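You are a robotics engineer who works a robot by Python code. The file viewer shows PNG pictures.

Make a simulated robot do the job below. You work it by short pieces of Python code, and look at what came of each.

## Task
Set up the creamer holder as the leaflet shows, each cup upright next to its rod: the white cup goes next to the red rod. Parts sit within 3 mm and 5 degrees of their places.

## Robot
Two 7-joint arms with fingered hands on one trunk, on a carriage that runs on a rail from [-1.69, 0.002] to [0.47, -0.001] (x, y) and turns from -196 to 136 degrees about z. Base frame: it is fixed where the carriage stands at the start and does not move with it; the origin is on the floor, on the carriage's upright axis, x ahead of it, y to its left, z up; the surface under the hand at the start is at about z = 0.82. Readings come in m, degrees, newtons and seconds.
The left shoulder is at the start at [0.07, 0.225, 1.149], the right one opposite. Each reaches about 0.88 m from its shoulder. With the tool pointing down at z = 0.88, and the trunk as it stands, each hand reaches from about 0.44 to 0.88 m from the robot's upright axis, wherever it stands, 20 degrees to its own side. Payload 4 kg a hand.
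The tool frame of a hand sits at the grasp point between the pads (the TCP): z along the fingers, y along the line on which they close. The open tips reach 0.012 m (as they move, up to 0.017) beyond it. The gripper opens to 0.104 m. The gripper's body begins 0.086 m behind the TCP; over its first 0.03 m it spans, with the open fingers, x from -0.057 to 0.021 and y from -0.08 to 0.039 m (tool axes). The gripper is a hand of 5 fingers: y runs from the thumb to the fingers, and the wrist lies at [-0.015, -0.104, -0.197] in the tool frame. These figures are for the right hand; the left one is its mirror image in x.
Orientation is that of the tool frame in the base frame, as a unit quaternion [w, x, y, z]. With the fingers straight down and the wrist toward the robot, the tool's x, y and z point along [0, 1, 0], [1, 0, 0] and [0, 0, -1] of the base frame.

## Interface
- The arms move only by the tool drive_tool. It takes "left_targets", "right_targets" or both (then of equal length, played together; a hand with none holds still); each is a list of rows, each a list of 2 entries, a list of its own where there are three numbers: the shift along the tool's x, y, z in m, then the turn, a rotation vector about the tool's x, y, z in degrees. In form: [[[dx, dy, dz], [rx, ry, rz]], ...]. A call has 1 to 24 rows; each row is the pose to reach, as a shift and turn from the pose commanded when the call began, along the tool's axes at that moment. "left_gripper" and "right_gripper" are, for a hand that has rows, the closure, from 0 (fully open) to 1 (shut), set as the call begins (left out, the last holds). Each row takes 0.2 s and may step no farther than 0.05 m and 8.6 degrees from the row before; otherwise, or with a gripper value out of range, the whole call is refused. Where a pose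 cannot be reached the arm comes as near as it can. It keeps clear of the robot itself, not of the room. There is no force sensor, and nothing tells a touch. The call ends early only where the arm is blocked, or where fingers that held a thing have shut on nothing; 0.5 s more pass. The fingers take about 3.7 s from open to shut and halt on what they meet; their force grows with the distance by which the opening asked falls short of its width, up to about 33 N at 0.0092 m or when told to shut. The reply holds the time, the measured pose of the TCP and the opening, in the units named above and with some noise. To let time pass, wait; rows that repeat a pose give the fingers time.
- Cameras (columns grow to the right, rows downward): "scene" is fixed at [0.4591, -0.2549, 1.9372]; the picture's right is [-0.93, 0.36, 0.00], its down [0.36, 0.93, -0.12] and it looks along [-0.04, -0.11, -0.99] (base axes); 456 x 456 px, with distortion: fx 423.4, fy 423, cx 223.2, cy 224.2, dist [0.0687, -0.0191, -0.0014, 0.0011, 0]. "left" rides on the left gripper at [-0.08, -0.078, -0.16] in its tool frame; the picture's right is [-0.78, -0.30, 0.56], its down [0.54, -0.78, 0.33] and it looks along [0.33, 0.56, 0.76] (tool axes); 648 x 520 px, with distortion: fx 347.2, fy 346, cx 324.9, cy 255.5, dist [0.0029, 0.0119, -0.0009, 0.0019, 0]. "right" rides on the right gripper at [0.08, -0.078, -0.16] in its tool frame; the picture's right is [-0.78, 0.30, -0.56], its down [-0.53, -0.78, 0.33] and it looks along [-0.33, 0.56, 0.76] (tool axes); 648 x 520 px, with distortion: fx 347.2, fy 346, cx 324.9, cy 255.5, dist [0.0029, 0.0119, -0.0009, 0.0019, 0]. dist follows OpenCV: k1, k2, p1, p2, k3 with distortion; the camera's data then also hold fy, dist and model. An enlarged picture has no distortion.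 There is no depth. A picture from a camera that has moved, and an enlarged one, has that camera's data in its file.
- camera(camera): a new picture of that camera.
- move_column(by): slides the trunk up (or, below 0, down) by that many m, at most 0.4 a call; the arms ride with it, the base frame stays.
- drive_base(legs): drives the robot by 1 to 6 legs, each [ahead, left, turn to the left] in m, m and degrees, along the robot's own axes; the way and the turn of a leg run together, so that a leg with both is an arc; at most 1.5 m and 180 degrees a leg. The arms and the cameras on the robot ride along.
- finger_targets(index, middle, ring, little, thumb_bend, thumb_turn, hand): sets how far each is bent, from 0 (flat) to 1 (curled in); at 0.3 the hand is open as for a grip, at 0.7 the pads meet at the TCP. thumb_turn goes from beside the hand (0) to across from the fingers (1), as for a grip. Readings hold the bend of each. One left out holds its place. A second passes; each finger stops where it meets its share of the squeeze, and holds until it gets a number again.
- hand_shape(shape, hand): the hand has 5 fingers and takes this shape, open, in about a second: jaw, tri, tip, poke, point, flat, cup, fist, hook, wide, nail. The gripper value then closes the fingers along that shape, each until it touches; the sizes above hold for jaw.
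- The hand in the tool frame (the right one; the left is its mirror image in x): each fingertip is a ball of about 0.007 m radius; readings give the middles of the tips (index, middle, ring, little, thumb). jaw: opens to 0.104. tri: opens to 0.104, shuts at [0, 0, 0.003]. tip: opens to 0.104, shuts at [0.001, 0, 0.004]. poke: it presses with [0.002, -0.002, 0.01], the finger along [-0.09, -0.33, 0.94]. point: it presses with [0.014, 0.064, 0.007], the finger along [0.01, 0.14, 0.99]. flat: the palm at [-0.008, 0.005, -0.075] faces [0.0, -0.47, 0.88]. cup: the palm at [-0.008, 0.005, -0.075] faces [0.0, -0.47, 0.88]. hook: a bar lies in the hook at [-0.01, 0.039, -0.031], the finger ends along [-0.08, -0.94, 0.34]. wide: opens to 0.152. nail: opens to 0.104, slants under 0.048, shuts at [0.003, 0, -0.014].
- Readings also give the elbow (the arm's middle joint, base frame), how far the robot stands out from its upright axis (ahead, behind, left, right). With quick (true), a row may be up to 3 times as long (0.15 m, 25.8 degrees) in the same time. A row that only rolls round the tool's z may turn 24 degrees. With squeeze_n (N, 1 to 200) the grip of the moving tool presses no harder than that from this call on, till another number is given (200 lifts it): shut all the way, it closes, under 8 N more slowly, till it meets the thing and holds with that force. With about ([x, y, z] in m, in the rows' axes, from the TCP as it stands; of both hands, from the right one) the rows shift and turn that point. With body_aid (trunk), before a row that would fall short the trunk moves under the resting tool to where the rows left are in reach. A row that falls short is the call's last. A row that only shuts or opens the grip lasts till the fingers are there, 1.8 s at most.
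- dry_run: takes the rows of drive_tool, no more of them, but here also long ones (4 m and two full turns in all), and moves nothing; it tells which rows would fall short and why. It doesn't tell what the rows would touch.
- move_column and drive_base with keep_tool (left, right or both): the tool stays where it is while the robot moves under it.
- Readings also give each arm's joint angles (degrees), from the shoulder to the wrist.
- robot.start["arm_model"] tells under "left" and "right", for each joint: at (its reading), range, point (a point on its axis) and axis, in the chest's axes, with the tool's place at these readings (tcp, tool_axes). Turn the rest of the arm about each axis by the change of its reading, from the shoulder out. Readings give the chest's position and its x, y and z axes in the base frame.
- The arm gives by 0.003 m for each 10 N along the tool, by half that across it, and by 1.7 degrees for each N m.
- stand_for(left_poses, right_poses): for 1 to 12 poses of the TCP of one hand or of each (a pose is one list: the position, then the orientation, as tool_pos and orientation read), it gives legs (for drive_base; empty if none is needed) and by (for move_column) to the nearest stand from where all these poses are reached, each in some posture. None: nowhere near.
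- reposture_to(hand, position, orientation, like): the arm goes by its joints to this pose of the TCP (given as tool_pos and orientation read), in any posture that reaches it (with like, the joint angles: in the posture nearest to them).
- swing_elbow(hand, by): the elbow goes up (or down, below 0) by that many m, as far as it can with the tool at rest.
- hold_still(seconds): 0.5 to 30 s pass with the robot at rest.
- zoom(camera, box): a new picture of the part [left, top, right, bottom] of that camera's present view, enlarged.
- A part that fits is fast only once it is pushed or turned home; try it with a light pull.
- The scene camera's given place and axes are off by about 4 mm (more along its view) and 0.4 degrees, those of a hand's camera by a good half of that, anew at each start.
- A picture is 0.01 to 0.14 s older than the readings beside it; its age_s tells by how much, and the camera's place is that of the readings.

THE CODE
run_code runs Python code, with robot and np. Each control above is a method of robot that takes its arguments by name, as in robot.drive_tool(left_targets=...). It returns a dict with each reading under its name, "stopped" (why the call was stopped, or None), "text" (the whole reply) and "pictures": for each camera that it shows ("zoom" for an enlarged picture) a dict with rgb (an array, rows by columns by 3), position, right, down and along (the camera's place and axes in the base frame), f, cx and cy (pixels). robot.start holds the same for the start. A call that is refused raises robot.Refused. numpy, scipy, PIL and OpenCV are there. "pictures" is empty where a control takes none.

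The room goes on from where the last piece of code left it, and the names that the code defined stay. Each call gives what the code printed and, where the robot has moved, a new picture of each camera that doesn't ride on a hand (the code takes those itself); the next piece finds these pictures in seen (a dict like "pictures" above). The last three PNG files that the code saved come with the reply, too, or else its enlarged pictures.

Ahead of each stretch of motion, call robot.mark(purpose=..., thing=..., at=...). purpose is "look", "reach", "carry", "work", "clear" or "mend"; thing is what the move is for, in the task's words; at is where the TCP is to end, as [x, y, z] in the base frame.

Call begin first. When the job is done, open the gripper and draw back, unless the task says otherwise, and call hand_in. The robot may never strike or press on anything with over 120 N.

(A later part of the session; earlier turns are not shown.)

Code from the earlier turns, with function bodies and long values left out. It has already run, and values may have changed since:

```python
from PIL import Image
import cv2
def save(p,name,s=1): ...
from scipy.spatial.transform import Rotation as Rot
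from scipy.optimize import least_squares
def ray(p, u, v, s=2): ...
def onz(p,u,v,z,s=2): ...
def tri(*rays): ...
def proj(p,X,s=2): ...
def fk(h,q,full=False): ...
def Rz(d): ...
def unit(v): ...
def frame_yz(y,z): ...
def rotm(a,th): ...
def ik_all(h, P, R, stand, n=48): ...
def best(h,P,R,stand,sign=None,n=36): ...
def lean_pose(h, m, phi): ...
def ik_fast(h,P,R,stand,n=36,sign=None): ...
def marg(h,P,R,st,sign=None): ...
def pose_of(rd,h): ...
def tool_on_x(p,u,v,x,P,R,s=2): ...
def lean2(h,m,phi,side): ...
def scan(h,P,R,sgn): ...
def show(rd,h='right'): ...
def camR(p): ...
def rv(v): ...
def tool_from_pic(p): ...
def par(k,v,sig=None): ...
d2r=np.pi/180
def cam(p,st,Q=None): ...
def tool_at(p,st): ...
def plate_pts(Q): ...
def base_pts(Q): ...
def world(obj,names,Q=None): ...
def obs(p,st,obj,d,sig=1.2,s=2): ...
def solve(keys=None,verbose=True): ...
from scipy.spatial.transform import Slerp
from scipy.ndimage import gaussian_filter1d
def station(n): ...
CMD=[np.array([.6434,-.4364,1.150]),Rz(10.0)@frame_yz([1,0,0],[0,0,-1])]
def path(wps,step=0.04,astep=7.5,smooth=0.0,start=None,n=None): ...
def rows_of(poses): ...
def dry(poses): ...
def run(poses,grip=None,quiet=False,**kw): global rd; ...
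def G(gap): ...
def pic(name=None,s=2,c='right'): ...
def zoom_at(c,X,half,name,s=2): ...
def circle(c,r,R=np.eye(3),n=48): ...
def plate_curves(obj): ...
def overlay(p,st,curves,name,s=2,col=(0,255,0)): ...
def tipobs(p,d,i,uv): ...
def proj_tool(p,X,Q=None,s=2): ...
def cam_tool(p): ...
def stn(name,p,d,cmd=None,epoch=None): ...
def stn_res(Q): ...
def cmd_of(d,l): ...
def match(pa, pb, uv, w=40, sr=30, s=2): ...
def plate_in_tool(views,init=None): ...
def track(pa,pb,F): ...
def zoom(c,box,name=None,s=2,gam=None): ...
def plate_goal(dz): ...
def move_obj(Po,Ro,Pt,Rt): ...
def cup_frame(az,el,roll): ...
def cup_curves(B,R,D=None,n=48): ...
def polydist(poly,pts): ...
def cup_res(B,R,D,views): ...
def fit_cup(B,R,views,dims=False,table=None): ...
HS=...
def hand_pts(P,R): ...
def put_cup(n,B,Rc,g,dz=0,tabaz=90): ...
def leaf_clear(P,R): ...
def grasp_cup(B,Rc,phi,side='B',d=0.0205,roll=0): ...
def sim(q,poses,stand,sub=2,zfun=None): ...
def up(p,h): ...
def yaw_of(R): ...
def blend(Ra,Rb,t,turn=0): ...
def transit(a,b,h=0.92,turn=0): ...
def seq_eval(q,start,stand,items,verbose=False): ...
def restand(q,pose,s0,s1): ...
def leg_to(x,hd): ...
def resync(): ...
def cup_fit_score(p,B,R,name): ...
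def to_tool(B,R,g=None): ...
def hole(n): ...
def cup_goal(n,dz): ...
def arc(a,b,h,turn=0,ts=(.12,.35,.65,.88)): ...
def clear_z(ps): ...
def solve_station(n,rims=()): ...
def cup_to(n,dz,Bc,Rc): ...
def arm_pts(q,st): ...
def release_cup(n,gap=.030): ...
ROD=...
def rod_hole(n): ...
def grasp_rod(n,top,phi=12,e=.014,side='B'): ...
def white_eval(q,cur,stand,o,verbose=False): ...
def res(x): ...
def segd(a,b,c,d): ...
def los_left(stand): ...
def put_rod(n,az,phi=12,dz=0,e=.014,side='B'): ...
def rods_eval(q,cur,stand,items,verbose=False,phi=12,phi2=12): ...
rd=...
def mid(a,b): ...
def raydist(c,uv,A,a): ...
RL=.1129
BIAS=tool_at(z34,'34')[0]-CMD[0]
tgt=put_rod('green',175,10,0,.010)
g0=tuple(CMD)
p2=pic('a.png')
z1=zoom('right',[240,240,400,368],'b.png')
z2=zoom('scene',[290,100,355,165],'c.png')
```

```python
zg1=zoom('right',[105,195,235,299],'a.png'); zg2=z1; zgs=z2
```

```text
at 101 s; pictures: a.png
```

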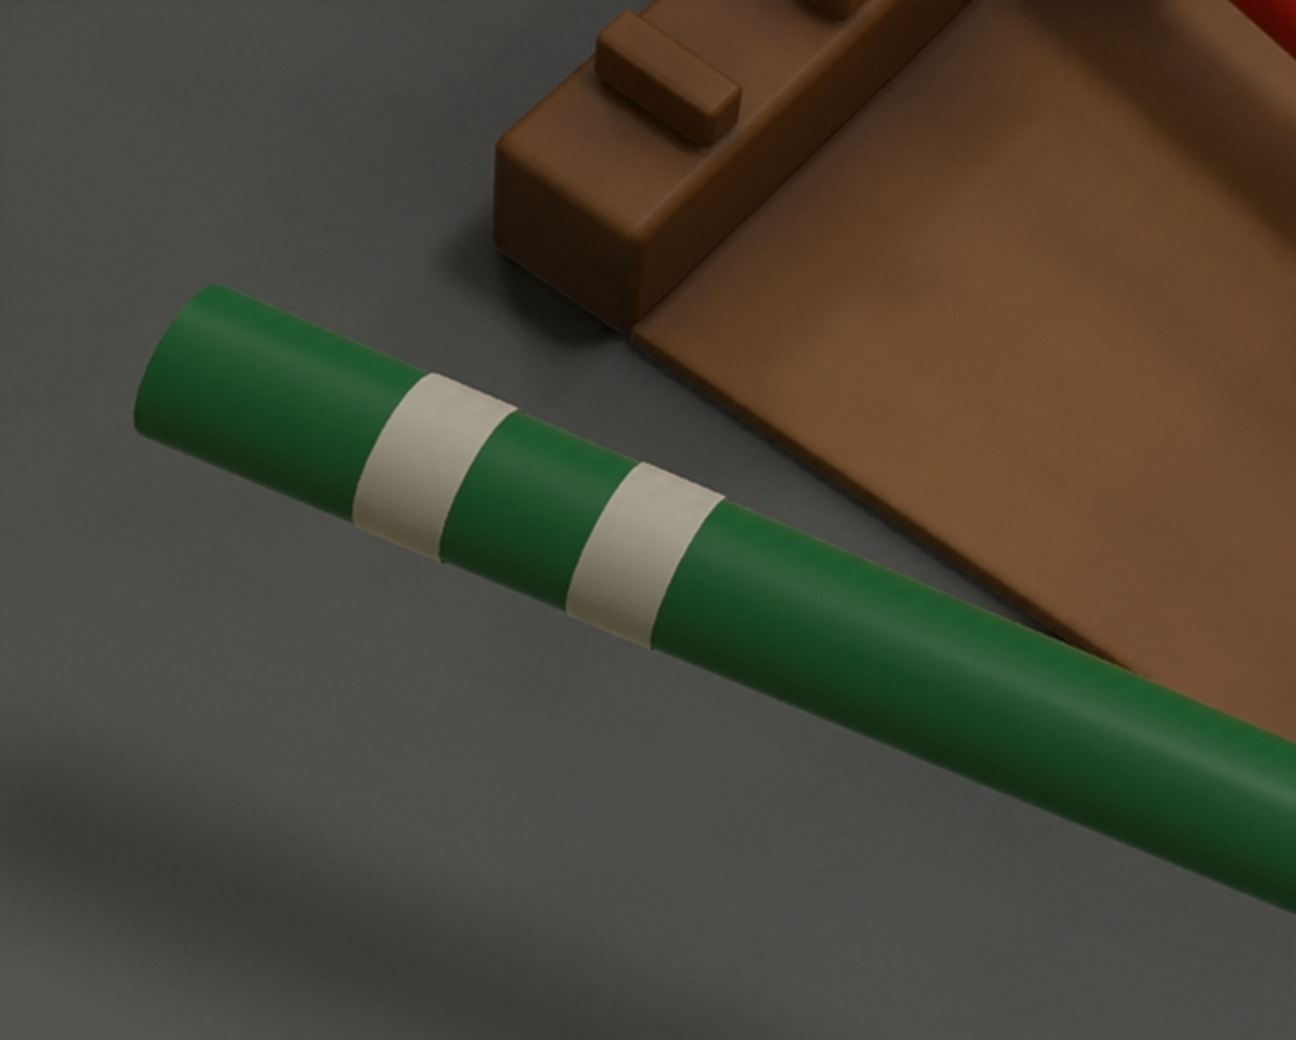

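```python
from scipy.ndimage import map_coordinates
BANDS=[.010,.014,.020,.024]
def edge_search(rgb,uv,nrm,w,chroma=False):
    # uv, nrm in 1x px ; returns offset along nrm and strength
    t=np.arange(-w,w+.01,.25);tan=np.c_[-nrm[:,1],nrm[:,0]];im=np.asarray(rgb,float)
    prof=0
    for k in (-1,0,1):
        X=uv[:,None,:]+t[None,:,None]*nrm[:,None,:]+k*tan[:,None,:]
        prof=prof+np.stack([map_coordinates(im[...,c],[X[...,1],X[...,0]],order=1,mode='nearest') for c in range(3)],-1)/3
    g=np.linalg.norm(gaussian_filter1d(prof,2.5,axis=1,order=1),axis=2)*4
    i=np.clip(g.argmax(1),1,len(t)-2);j=np.arange(len(i));a,b,c=g[j,i-1],g[j,i],g[j,i+1]
    off=t[i]+.25*np.clip(.5*(a-c)/(a-2*b+c-1e-9),-1,1)
    return off,b*(np.abs(off)<w-.6)
def rod_feats(c,A,B,L=None,r=.004,smin=.017,smax=None):
    # A = top (held) end, B = free end. returns 3D pts and 3D tangents
    a=unit(B-A);L=L or np.linalg.norm(B-A);o=np.array(c['position']);v=o-A;v=v-a*(v@a);D=np.linalg.norm(v);e1=v/D;e2=np.cross(a,e1)
    th=np.arccos(r/D);P=[];T=[];smax=smax or 1
    for s in np.r_[.017,np.linspace(.027,.085,40),.096,np.linspace(.1045,.111,6)]:
        if not smin<=s<=smax: continue
        for sg in (1,-1): P.append(A+a*s+r*(np.cos(th)*e1+sg*np.sin(th)*e2));T.append(a)
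    for s0,s in zip([0]+BANDS+[RL-b for b in BANDS]+[RL],[0]+BANDS+[L-b for b in BANDS]+[L]):
        if not smin<=s0<=smax: continue
        for ph in np.linspace(-1.1,1.1,11):
            P.append(A+a*s+(r+(0.00005 if 0<s0<RL else 0))*(np.cos(ph)*e1+np.sin(ph)*e2));T.append(-np.sin(ph)*e1+np.cos(ph)*e2)
    return np.array(P),np.array(T)
def find_edges(c,P,T,w,thr=3):
    uv=np.atleast_2d(proj(c,P,1));t=np.atleast_2d(proj(c,P+T*1e-4,1))-uv;t/=np.linalg.norm(t,axis=1)[:,None];n=np.c_[-t[:,1],t[:,0]]
    H,W=c['rgb'].shape[:2];off,g=edge_search(c['rgb'],uv,n,w)
    ok=(g>thr)&(uv[:,0]>w+2)&(uv[:,0]<W-w-3)&(uv[:,1]>w+2)&(uv[:,1]<H-w-3)
    return uv+off[:,None]*n,n,ok
def fit_rod(cs,A,B,ws=(8,4,2.5,2),freeL=False,smin=.017,smax=None,verbose=True):
    x=np.r_[A,B,.004]
    for w in ws:
        E=[find_edges(c,*rod_feats(c,x[:3],x[3:6],r=x[6],smin=smin,smax=smax),w) for c in cs]
        def res(x):
            r=[(((proj(c,rod_feats(c,x[:3],x[3:6],r=x[6],smin=smin,smax=smax)[0],1)-uv)*n).sum(1))[ok] for c,(uv,n,ok) in zip(cs,E)]
            return np.r_[np.concatenate(r)/.3,np.full(40,(np.linalg.norm(x[3:6]-x[:3])-RL)/(.1 if freeL else .0002)),(x[6]-.004)/.0003]
        o=least_squares(res,x,x_scale=1e-3,loss='cauchy' if w<5 else 'soft_l1',f_scale=2 if w<5 else 5);x=o.x
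    if verbose: print('rod A',x[:3],'B',x[3:6],'dir',unit(x[3:6]-x[:3]),'L',np.linalg.norm(x[3:6]-x[:3]).round(5),'r',x[6].round(5),'n',[int(e[2].sum()) for e in E],'med px',(np.median(np.abs(o.fun[:-41]))*.3).round(2))
    return x[:3],x[3:6]
def draw(c,P,name,s=2,col=(255,0,255)):
    im=cv2.resize(np.ascontiguousarray(c['rgb']).astype(np.uint8),None,fx=s,fy=s,interpolation=cv2.INTER_CUBIC)
    for u,v in np.atleast_2d(proj(c,P,s)):
        if -10<u<5000 and -10<v<5000: cv2.circle(im,(int(u*16),int(v*16)),20,col,-1,cv2.LINE_AA,4)
    Image.fromarray(im).save(name)
# initial guess by triangulation
Pt,Rt=tool_from_pic(zg1)
B0,e=tri(ray(cam(zg1,'x'),175,358),ray(cam(zgs,'scene'),720,727));print(B0,e)
M0,e=tri(ray(cam(zg2,'x'),490,530),ray(cam(zgs,'scene'),450,324));print(M0,e)
A0=B0+unit(M0-B0)*RL
At,Bt=Rt.T@(A0-Pt),Rt.T@(B0-Pt);print(At,Bt)
cs=[cam_tool(zg1),cam_tool(zg2)]
At,Bt=fit_rod(cs,At,Bt,ws=(14,8,4,2.5,2))
draw(cs[0],rod_feats(cs[0],At,Bt)[0],'a.png');draw(cs[1],rod_feats(cs[1],At,Bt)[0],'b.png')
cS=cam(zgs,'scene');Aw,Bw=Pt+Rt@At,Pt+Rt@Bt;print(Aw,Bw)
As,Bs=fit_rod([cS],Aw,Bw);draw(cS,rod_feats(cS,Aw,Bw)[0],'c.png')
```

```text
[ 0.0628 -0.4393  0.858 ] [0.0005, 0.0005]
[ 0.081  -0.528   0.8605] [0.0, 0.0]
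[-0.0066 -0.0015 -0.0109] [ 0.1038 -0.008   0.0116]
rod A [-0.0067 -0.0006 -0.009 ] B [ 0.104  -0.0083  0.0114] dir [ 0.981  -0.0678  0.1816] L 0.11284 r 0.00389 n [106, 62] med px 0.2
[ 0.0863 -0.5494  0.8592] [ 0.0625 -0.4391  0.8582]
rod A [ 0.0842 -0.5499  0.8573] B [ 0.0641 -0.4389  0.8607] dir [-0.1777  0.9836  0.0297] L 0.11287 r 0.00382 n [173] med px 0.08
at 101 s; pictures: a.png, b.png, c.png
```

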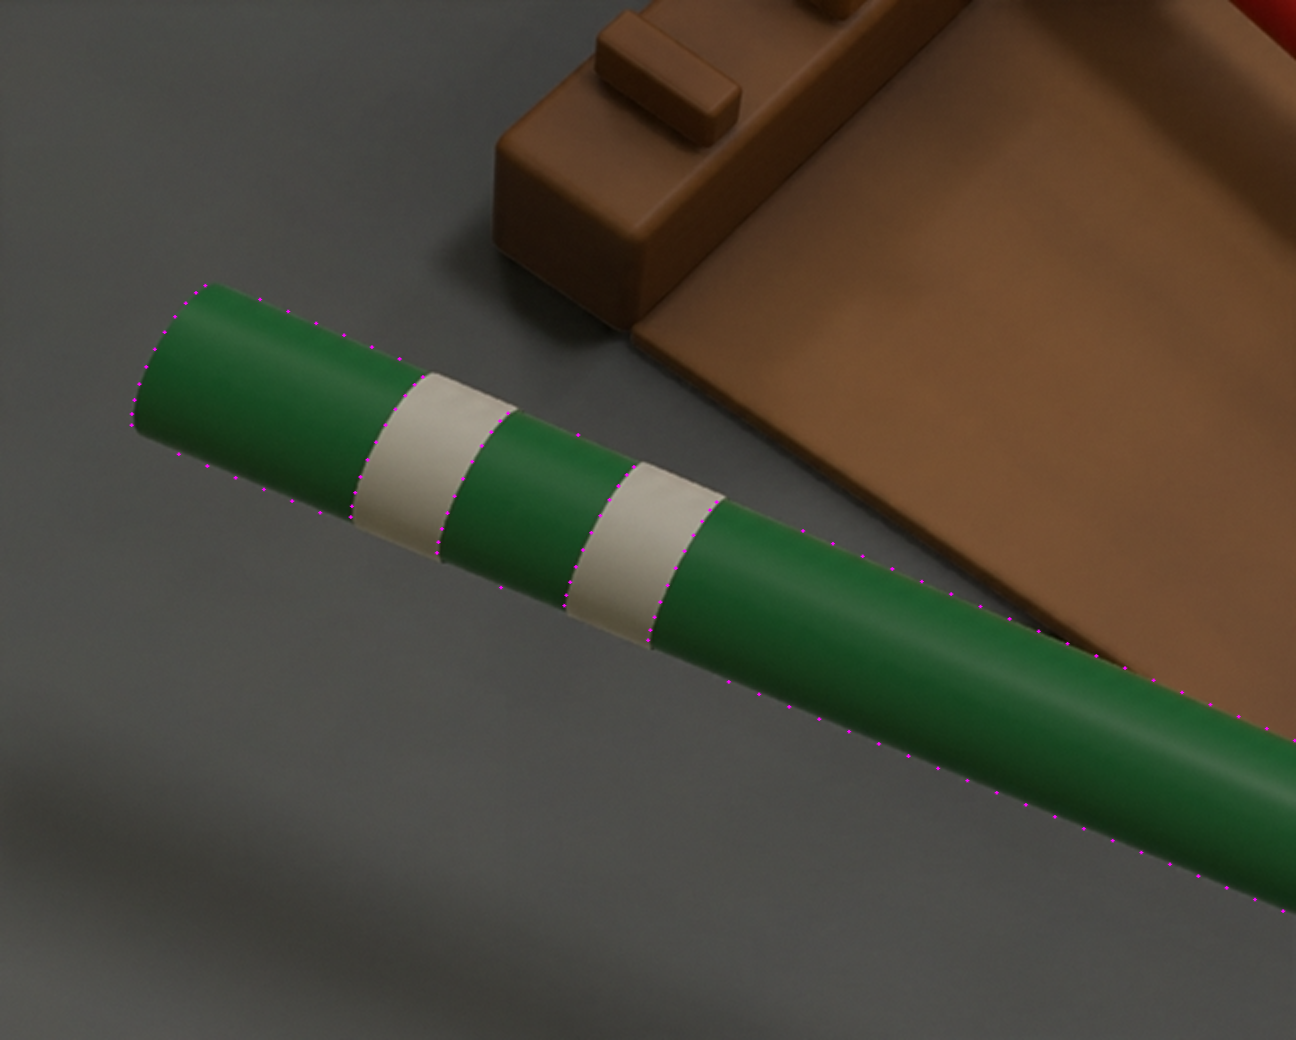

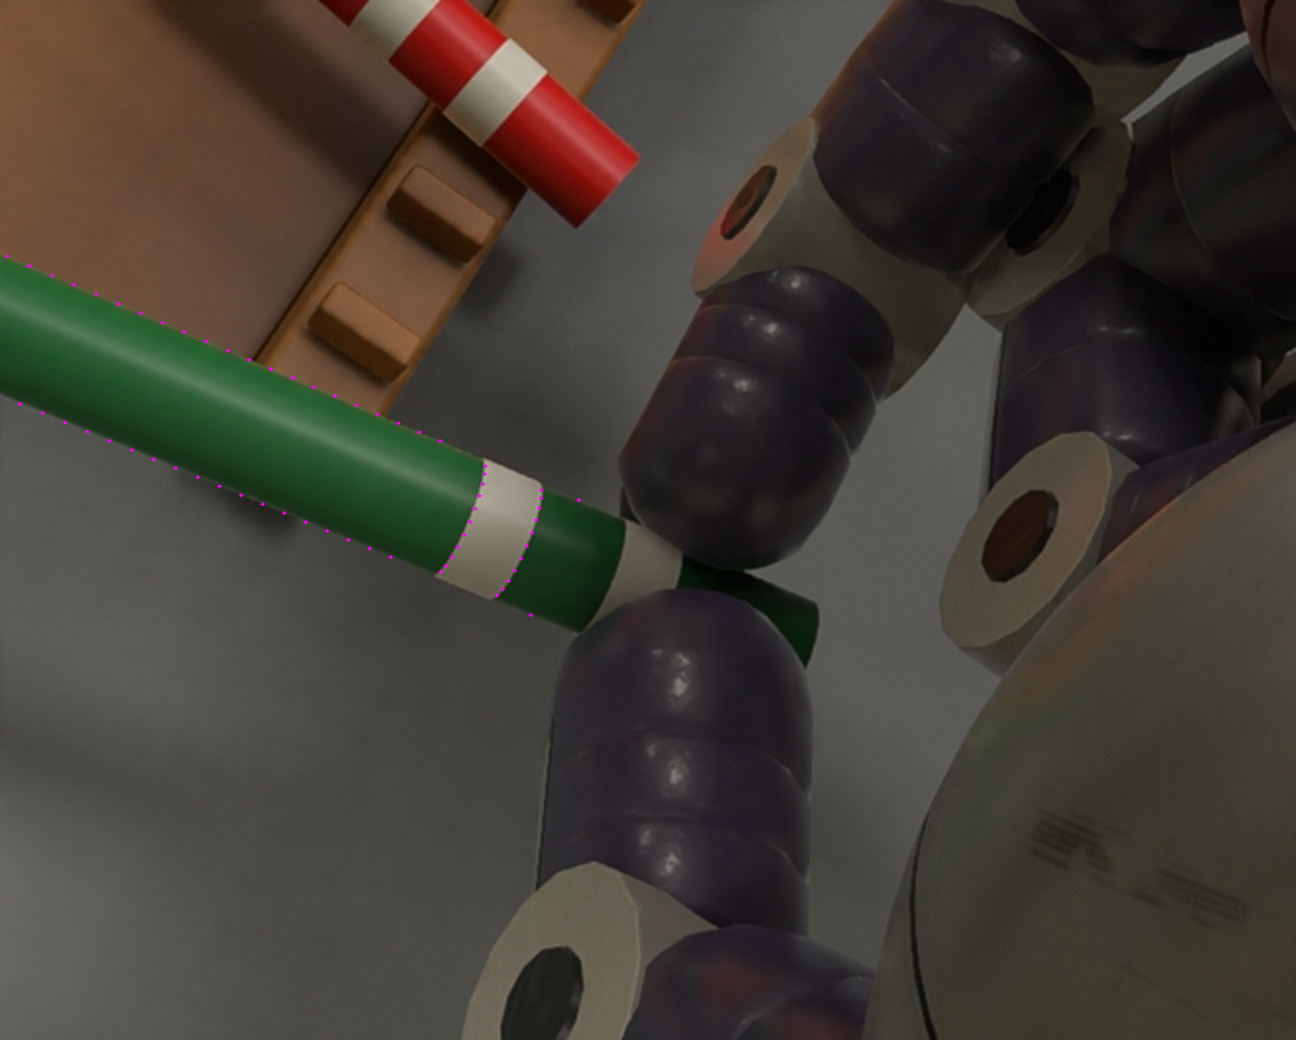

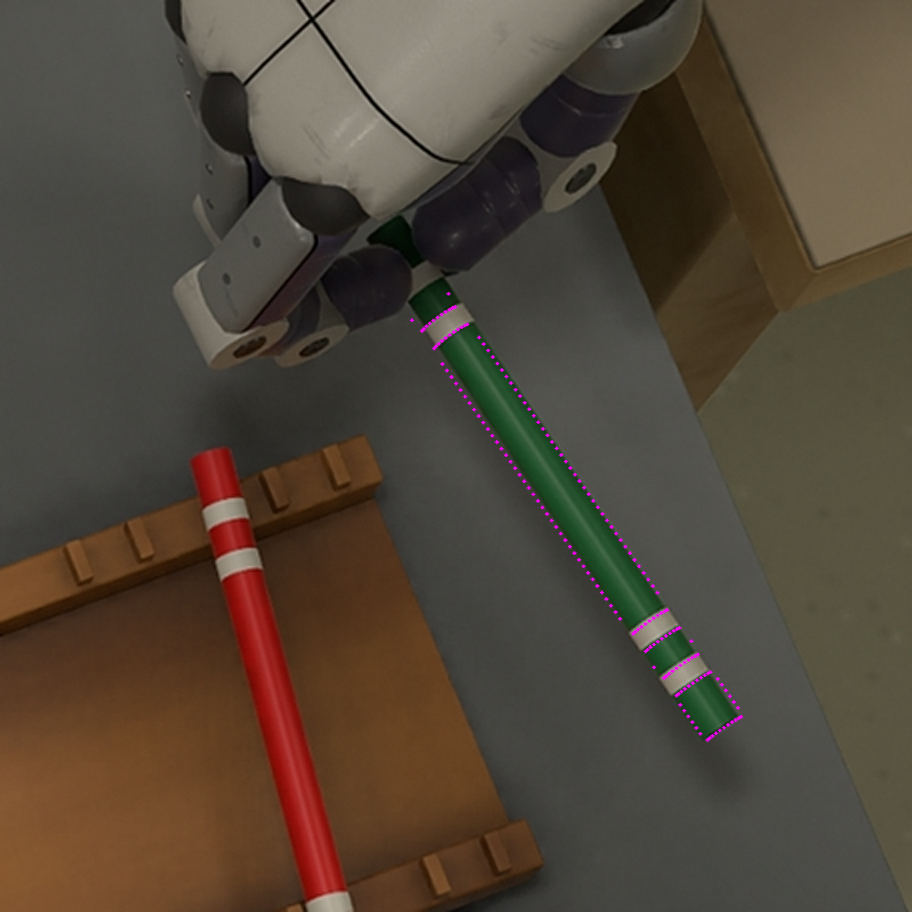

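```python
def cam_to(c,P,R):
    # camera given in tool frame -> world
    q=dict(c);q.update(position=P+R@c['position'],right=R@c['right'],down=R@c['down'],along=R@c['along']);return q
def fit_joint(hs,ss,A,B,P,R,ws=(6,3,2,2),sig=(.0007,.1*d2r),smin=.017,smax=None,smin_s=.017):
    # hs hand cams in tool frame, ss scene cams in world; A,B in tool frame
    x=np.r_[A,B,.0039,np.zeros(6),.0039]
    def feats(x):
        Pw=P+x[7:10];Rw=rv(x[10:13])@R
        return [rod_feats(c,x[:3],x[3:6],r=x[6],smin=smin,smax=smax) for c in hs]+[rod_feats(c,Pw+Rw@x[:3],Pw+Rw@x[3:6],r=x[13],smin=smin_s,smax=smax) for c in ss]
    cs=hs+ss
    for w in ws:
        E=[find_edges(c,*f,w) for c,f in zip(cs,feats(x))]
        def res(x):
            r=np.concatenate([(((proj(c,f[0],1)-uv)*n).sum(1))[ok] for c,f,(uv,n,ok) in zip(cs,feats(x),E)])
            k=.6 if w<5 else 3;r=np.sign(r)*k*np.sqrt(np.log1p((r/k)**2))
            return np.r_[r/1.0,(np.linalg.norm(x[3:6]-x[:3])-RL)/.0002,(x[[6,13]]-.004)/.0003,x[7:10]/sig[0],x[10:13]/sig[1]]
        o=least_squares(res,x,x_scale=1e-3);x=o.x
    print('A',x[:3],'B',x[3:6],'dir',unit(x[3:6]-x[:3]),'L',np.linalg.norm(x[3:6]-x[:3]).round(5),'r',x[[6,13]]*1000,'off',x[7:10]*1000,np.degrees(x[10:13]),'med',np.median(np.abs(o.fun[:-9])).round(2))
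    return x[:3],x[3:6]
PP=[tool_from_pic(q) for q in (zg1,zg2,p2)];print([p[0] for p in PP],CMD[0])
At,Bt=fit_joint(cs,[cS],At,Bt,Pt,Rt)
print(Pt+Rt@At,Pt+Rt@Bt)
def rod_pose(At,Bt,tip,Rnom):
    a=Rnom@unit(Bt-At);ax=np.cross(a,[0,0,-1.]);D=rv(unit(ax)*np.arcsin(np.linalg.norm(ax))) if np.linalg.norm(ax)>1e-9 else np.eye(3)
    R=D@Rnom;return np.array(tip)-R@Bt,R
SH={n:world('plate5',[k])[0] for n,k in (('red','s1'),('yellow','s2'),('green','s3'))}
for n in SH: print(n,SH[n],rod_hole(n),(SH[n]-rod_hole(n))*1000)
hov=rod_pose(At,Bt,SH['green']+[0,0,.008],tgt[1]);print(hov)
fin=rod_pose(At,Bt,rod_hole('green')+[0,0,-.0145],tgt[1]);print(fin)
print(np.c_[hand_pts(*fin),HS[:,3]])
```

```text
[array([ 0.0858, -0.5412,  0.8514]), array([ 0.0858, -0.5412,  0.8514]), array([ 0.0858, -0.5412,  0.8514])] [ 0.0871 -0.5425  0.851 ]
A [-0.0059 -0.0017 -0.0113] B [ 0.1039 -0.0084  0.0111] dir [ 0.9781 -0.0594  0.1994] L 0.11225 r [3.8597 3.8169] off [ 0.5586 -0.2418 -0.3498] [-0.0295 -0.0073 -0.0989] med 0.12
[ 0.0852 -0.5491  0.8615] [ 0.0624 -0.4393  0.8585]
red [ 0.3439 -0.5361  0.8537] [ 0.344  -0.5363  0.8415] [-0.0845  0.2895 12.1524]
yellow [ 0.3989 -0.5361  0.8537] [ 0.399  -0.5365  0.8415] [-0.0842  0.3982 12.1054]
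green [ 0.4539 -0.5362  0.8536] [ 0.454  -0.5367  0.8415] [-0.084   0.507  12.0584]
(array([ 0.4639, -0.5349,  0.966 ]), array([[-0.1938,  0.0878,  0.9771],
       [ 0.0755,  0.9944, -0.0744],
       [-0.9781,  0.0594, -0.1994]]))
(array([ 0.464 , -0.5354,  0.9314]), array([[-0.1938,  0.0878,  0.9771],
       [ 0.0755,  0.9944, -0.0744],
       [-0.9781,  0.0594, -0.1994]]))
[[ 0.4701 -0.5088  0.9312  0.007 ]
 [ 0.4559 -0.5006  0.9337  0.008 ]
 [ 0.4304 -0.4904  0.9354  0.009 ]
 [ 0.3853 -0.5087  0.9368  0.012 ]
 [ 0.4645 -0.5635  0.9291  0.008 ]
 [ 0.4411 -0.5717  0.9331  0.011 ]
 [ 0.4109 -0.5732  0.9359  0.014 ]
 [ 0.3709 -0.5761  0.9416  0.02  ]
 [ 0.4316 -0.5314  0.9463  0.008 ]
 [ 0.4338 -0.5056  0.9479  0.009 ]
 [ 0.4324 -0.5096  0.9673  0.009 ]
 [ 0.43   -0.5344  0.9648  0.008 ]
 [ 0.4203 -0.5198  0.9873  0.009 ]
 [ 0.3854 -0.5272  0.9946  0.013 ]
 [ 0.387  -0.5057  0.9694  0.013 ]
 [ 0.351  -0.5693  0.9921  0.02  ]
 [ 0.3379 -0.5709  0.9536  0.025 ]
 [ 0.2706 -0.6036  0.8765  0.026 ]
 [ 0.3101 -0.5967  0.9725  0.04  ]
 [ 0.2653 -0.6253  0.9792  0.055 ]]
at 101 s; pictures: none, as the robot has not moved
```

```python
RL=0.1123
st=(-0.052,0.3,1.37)
hov=rod_pose(At,Bt,SH['green']+[0,0,.006]-BIAS,tgt[1])
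a=tuple(CMD)
def mixp(a,b,t,z,tr=None): 
    P=a[0]*(1-t)+b[0]*t;P[2]=z;return P,Slerp([0,1],Rot.from_matrix([a[1],b[1]]))(t if tr is None else tr).as_matrix()
ps=path([mixp(a,hov,.03,.90,.05),mixp(a,hov,.25,.975,.35),mixp(a,hov,.6,1.005,.75),mixp(a,hov,.97,1.002,1),hov],step=.03,astep=6.5,smooth=.7)
print(len(ps))
w,q,Qs=sim(rd['right_joint angles'],ps,st);print(w,q)
for P,R in ps: print(P,'tip',P+R@Bt,'minz',clear_z([(P,R)]).round(3),'leaf',leaf_clear(P,R).min().round(3))
d=dry(ps)
```

```text
21
29.015552362995628 [  6.1273  25.167   44.6056  60.0071 -83.021   82.0945   3.2895]
[ 0.0905 -0.5425  0.8651] tip [ 0.0656 -0.4408  0.8701] minz 0.854 leaf 0.255
[ 0.0988 -0.5423  0.8911] tip [ 0.0702 -0.4414  0.8912] minz 0.879 leaf 0.26
[ 0.1113 -0.5421  0.9105] tip [ 0.0783 -0.4428  0.9038] minz 0.897 leaf 0.262
[ 0.1268 -0.5418  0.9257] tip [ 0.089  -0.4452  0.9104] minz 0.911 leaf 0.263
[ 0.1428 -0.5415  0.9401] tip [ 0.1008 -0.4484  0.9161] minz 0.924 leaf 0.265
[ 0.1587 -0.5412  0.9544] tip [ 0.1135 -0.4525  0.9217] minz 0.937 leaf 0.269
[ 0.175  -0.5409  0.9677] tip [ 0.1275 -0.4572  0.9263] minz 0.95 leaf 0.268
[ 0.1927 -0.5406  0.9766] tip [ 0.1436 -0.4625  0.9267] minz 0.958 leaf 0.259
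[ 0.2114 -0.5402  0.9818] tip [ 0.1618 -0.4684  0.9237] minz 0.963 leaf 0.249
[ 0.2304 -0.5399  0.9861] tip [ 0.1813 -0.4748  0.9203] minz 0.967 leaf 0.24
[ 0.2495 -0.5395  0.9905] tip [ 0.2016 -0.4816  0.9174] minz 0.972 leaf 0.233
[ 0.2685 -0.5392  0.9948] tip [ 0.2229 -0.4887  0.915 ] minz 0.976 leaf 0.228
[ 0.2876 -0.5388  0.9991] tip [ 0.2452 -0.4961  0.9133] minz 0.981 leaf 0.224
[ 0.308  -0.5384  1.0027] tip [ 0.2695 -0.5035  0.9117] minz 0.98 leaf 0.223
[ 0.3329 -0.538   1.0042] tip [ 0.2989 -0.5106  0.9089] minz 0.968 leaf 0.221
[ 0.3614 -0.5374  1.004 ] tip [ 0.3324 -0.5172  0.9052] minz 0.955 leaf 0.219
[ 0.3906 -0.5369  1.0033] tip [ 0.3671 -0.5238  0.902 ] minz 0.943 leaf 0.205
[ 0.4194 -0.5363  1.0022] tip [ 0.4019 -0.53    0.8991] minz 0.932 leaf 0.183
[ 0.4443 -0.5359  0.9959] tip [ 0.4319 -0.5348  0.8918] minz 0.918 leaf 0.162
[ 0.4593 -0.5356  0.9766] tip [ 0.449  -0.5367  0.8723] minz 0.896 leaf 0.143
[ 0.4643 -0.5355  0.9637] tip [ 0.4542 -0.5368  0.8593] minz 0.883 leaf 0.134
every row is in reach
right fingertips at the last pose, as now bent (base frame): [[0.45, -0.527, 0.963], [0.41, -0.535, 0.984], [0.406, -0.539, 1.001], [0.403, -0.539, 1.014], [0.447, -0.545, 0.963]]
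at 101 s; pictures: scene
```

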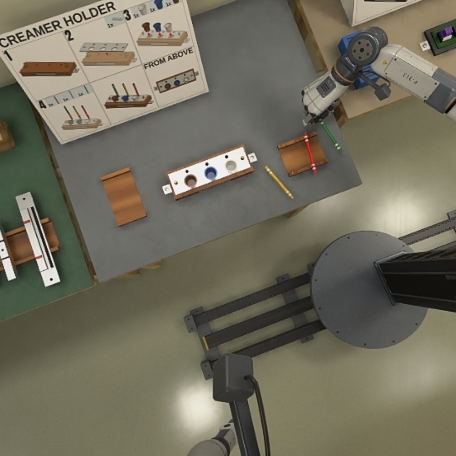

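```python
for az in (185,190,195,200):
    Rn=put_rod('green',az,10)[1]
    hov=rod_pose(At,Bt,SH['green']+[0,0,.006]-BIAS,Rn);fin=up(hov,-.04)
    ps=path([mixp(a,hov,.03,.90,.05),mixp(a,hov,.25,.975,.35),mixp(a,hov,.6,1.005,.75),mixp(a,hov,.97,1.002,1),hov,fin],step=.03,astep=6.5,smooth=.7)
    w,q,Qs=sim(rd['right_joint angles'],ps,st);print(az,w,q.round(),'leaf',leaf_clear(*fin).min().round(3),leaf_clear(*fin).argmin(),'minz',clear_z([fin]).round(3))
    print(arm_pts(q,st)[0][3:].round(3))
```

```text
185 22.20025677428167 [ 17.  34.  38.  32. -84.  93. -13.] leaf 0.086 17 minz 0.843
[[ 0.114 -0.423  1.11 ]
 [ 0.163 -0.496  1.053]
 [ 0.284 -0.657  0.971]
 [ 0.324 -0.62   0.965]]
190 13.800858517253074 [ 26.  39.  32.  16. -86.  98. -21.] leaf 0.071 17 minz 0.843
[[ 0.147 -0.447  1.145]
 [ 0.187 -0.516  1.078]
 [ 0.295 -0.672  0.971]
 [ 0.331 -0.631  0.965]]
195 -1 [ 29.  41.  28.  13. -86. 102. -22.] leaf 0.057 17 minz 0.843
[[ 0.156 -0.456  1.16 ]
 [ 0.196 -0.526  1.094]
 [ 0.303 -0.683  0.988]
 [ 0.336 -0.639  0.981]]
200 -1 [ 34.  44.  17.   5. -82. 107. -26.] leaf 0.045 17 minz 0.843
[[ 0.172 -0.465  1.183]
 [ 0.207 -0.535  1.114]
 [ 0.308 -0.69   0.999]
 [ 0.337 -0.644  0.993]]
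at 101 s; pictures: none, as the robot has not moved
```

```python
Rn=put_rod('green',186,10)[1]
hov=rod_pose(At,Bt,SH['green']+[0,0,.006]-BIAS,Rn)
ps=path([mixp(a,hov,.03,.90,.05),mixp(a,hov,.25,.975,.35),mixp(a,hov,.6,1.005,.75),mixp(a,hov,.97,1.002,1),hov],step=.03,astep=6.5,smooth=.7)
robot.mark(purpose='carry',thing='green rod',at=[float(v) for v in hov[0]+[0,0,-.033]])
run(ps)
p3=pic('a.png');zg1=zoom('right',[85,185,225,297],'b.png');zg2=zoom('right',[240,240,400,368]);zgs=zoom_at('scene',SH['green']+[0,0,.04],30,'c.png')
```

```text
t 105.4 rows 22 stopped None pos [ 0.4634 -0.5341  0.9645] err mm [-0.4 -0.5  0.8] deg [ 0.22 -0.13 -0.05] gap 0.0039
  q [12.8, 32.6, 40.0, 45.0, -82.2, 93.3, -3.6] elbow [0.0946, -0.4198, 1.0984] chest [-0.052, -0.0005, 1.3701] 
  tips [[0.0038, 0.0069, -0.0136], [-0.0089, -0.003, -0.0565], [-0.025, -0.0063, -0.0641], [-0.0379, -0.0059, -0.0702], [0.0033, -0.012, -0.0162]]
at 105 s; pictures: scene, a.png, b.png, c.png
```

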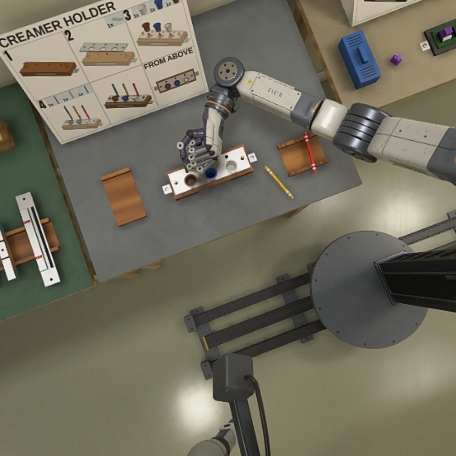

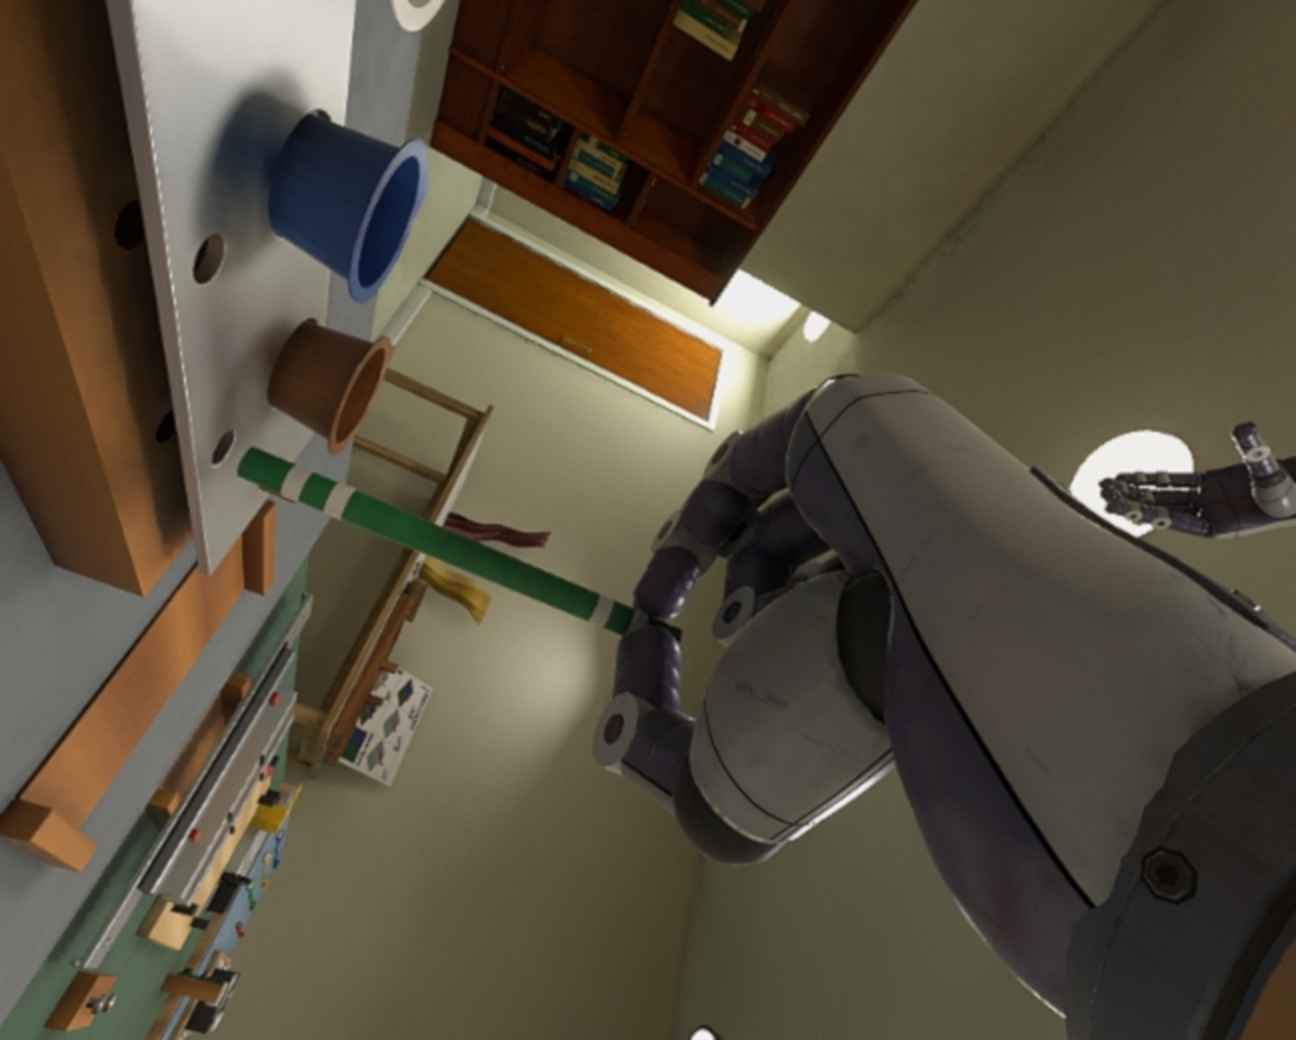

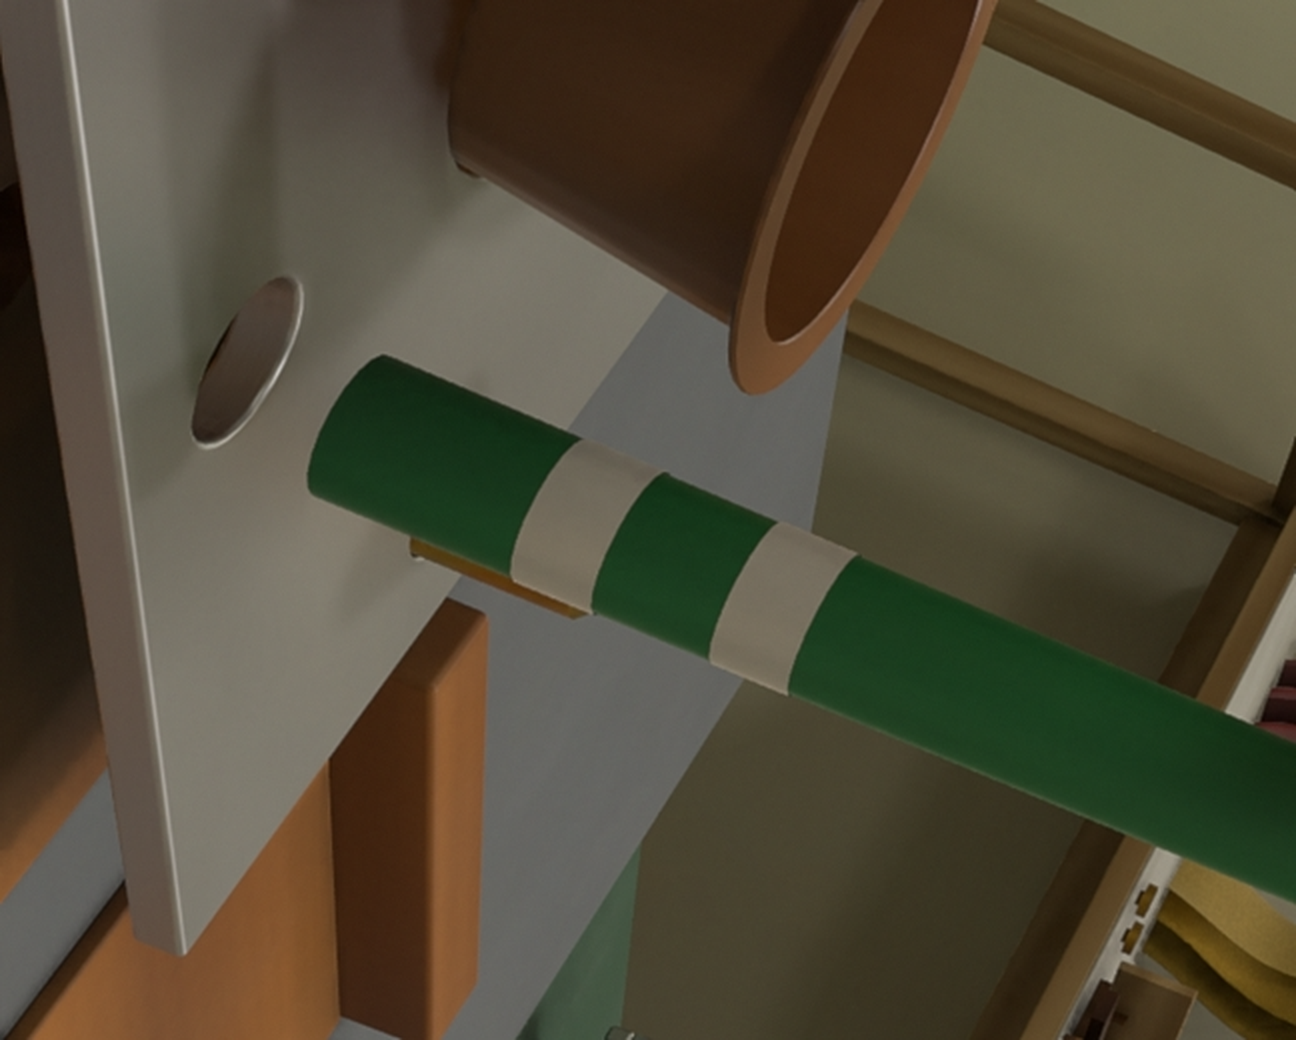

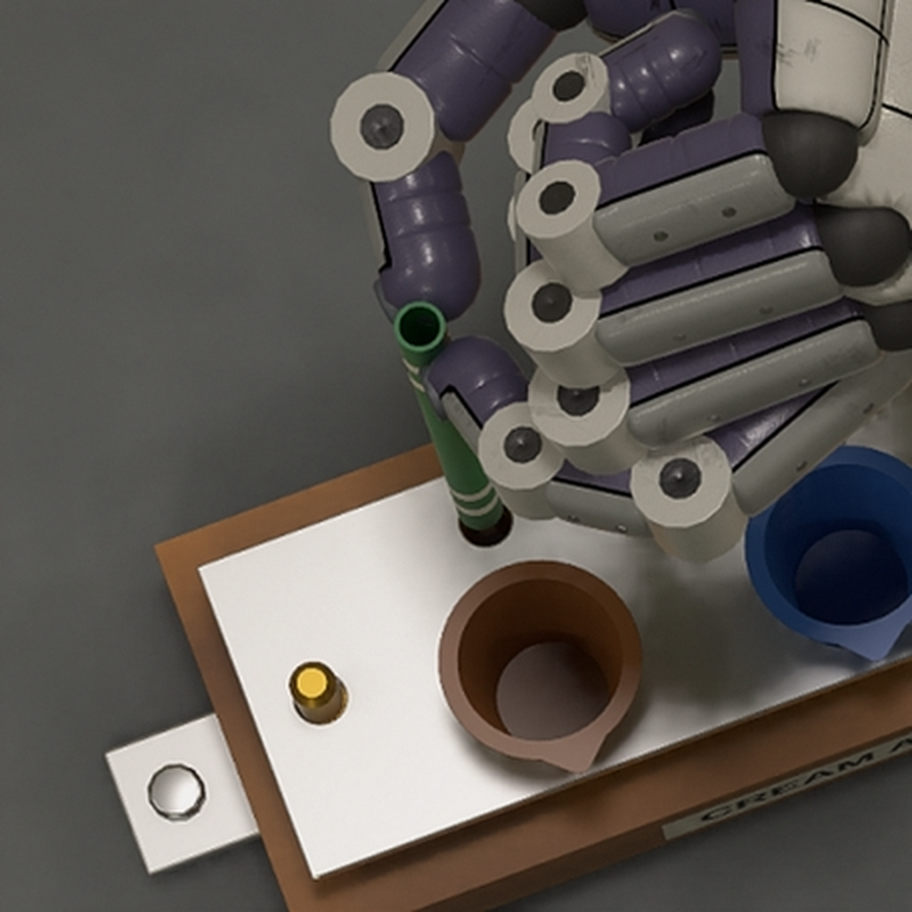

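```python
def circ_feats(C,r,nrm=(0,0,1),n=36,sel=None):
    a=unit(np.array(nrm,float));e1=unit(np.array([1.,0,0])-a*a[0]);e2=np.cross(a,e1);t=np.linspace(0,2*np.pi,n,endpoint=False)
    if sel is not None: t=np.radians(np.linspace(sel[0],sel[1],n))
    return C+r*(np.outer(np.cos(t),e1)+np.outer(np.sin(t),e2)),np.outer(-np.sin(t),e1)+np.outer(np.cos(t),e2)
def cat(*fs): return np.vstack([f[0] for f in fs]),np.vstack([f[1] for f in fs])
def fit_ins(hp,sp,A,B,n,ws=(10,6,3,2,2),holes=None,smax=None,sel=(0,170),x0=None,names=('a.png','b.png'),hsel=None):
    P,R=tool_from_pic(hp[0]);P=(P+pose_of(rd,'right')[0]+CMD[0]+BIAS)/3
    hs=[cam_tool(p) for p in hp];ss=[cam(p,'scene') for p in sp];holes=holes or [n]
    x=np.r_[A,B,.00386,np.zeros(6),.00382,0,0,.0046,.0046]
    if x0 is not None: x[7:10]=x0
    def feats(x):
        Pw=P+x[7:10];Rw=rv(x[10:13])@R;Aw,Bw=Pw+Rw@x[:3],Pw+Rw@x[3:6];dh=np.r_[x[14:16],0];F=[]
        for c in hs:
            c=cam_to(c,Pw,Rw);F.append((c,)+cat(rod_feats(c,Aw,Bw,r=x[6],smax=smax),*[circ_feats(SH[k]+dh,x[16],sel=hsel if k==n else None) for k in holes]))
        for c in ss:
            Pf,Tf=rod_feats(c,Aw,Bw,r=x[13],smin=.03,smax=smax)
            F.append((c,)+cat((Pf,Tf),circ_feats(Aw,x[13],Aw-Bw,sel=(180,360),n=18),circ_feats(SH[n]+dh,x[17],sel=sel,n=24)))
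        return F
    for w in ws:
        E=[find_edges(*f,w if i<len(hs) else min(w,5)) for i,f in enumerate(feats(x))]
        def res(x):
            r=np.concatenate([(((proj(f[0],f[1],1)-uv)*nn).sum(1))[ok] for f,(uv,nn,ok) in zip(feats(x),E)])
            k=.6 if w<5 else 3;r=np.sign(r)*k*np.sqrt(np.log1p((r/k)**2))
            return np.r_[r/.7,(np.linalg.norm(x[3:6]-x[:3])-RL)/.0002,(x[[6,13]]-.00385)/.0001,x[7:10]/.0006,x[10:13]/(.12*d2r),x[14:16]/.0003,(x[16:18]-.0046)/.0002,(x[:3]-A)/.0005,(x[3:6]-B)/.002]
        o=least_squares(res,x,x_scale=1e-3);x=o.x
    Pw=P+x[7:10];Rw=rv(x[10:13])@R;Aw,Bw=Pw+Rw@x[:3],Pw+Rw@x[3:6];H=SH[n]+np.r_[x[14:16],0]
    print('At',x[:3],'Bt',x[3:6],'L',np.linalg.norm(x[3:6]-x[:3]).round(5),'r',x[[6,13,16,17]]*1000,'\noff',x[7:10]*1000,np.degrees(x[10:13]),'dh',x[14:16]*1000,'tool-cmd',(Pw-CMD[0])*1000)
    print('tip-hole mm',(Bw-H)*1000,'top-hole',(Aw-H)*1000)
    F=feats(x);draw(F[0][0],F[0][1],names[0]);draw(F[-1][0],F[-1][1],names[1])
    return dict(At=x[:3],Bt=x[3:6],Aw=Aw,Bw=Bw,H=H,P=Pw,R=Rw)
zg3=zoom('right',[30,80,170,192],'c.png')
zgs2=zoom_at('scene',SH['green']+[0,0,.05],20,None)
m=fit_ins([zg1,zg2,zg3],[zgs2],At,Bt,'green',holes=['green','yellow'])
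```

```text
At [-0.0058 -0.0018 -0.0113] Bt [ 0.104  -0.0085  0.0106] L 0.11215 r [3.8706 3.6981 4.5871 4.5978] 
off [ 0.6133 -0.19   -0.2394] [-0.1575 -0.0584 -0.0913] dh [0.0073 0.1496] tool-cmd [-0.1482 -0.2095 -0.0879]
tip-hole mm [ 0.2385 -0.9339  5.6397] top-hole [  0.0879  -1.0034 117.7895]
at 105 s; pictures: c.png, a.png, b.png
```

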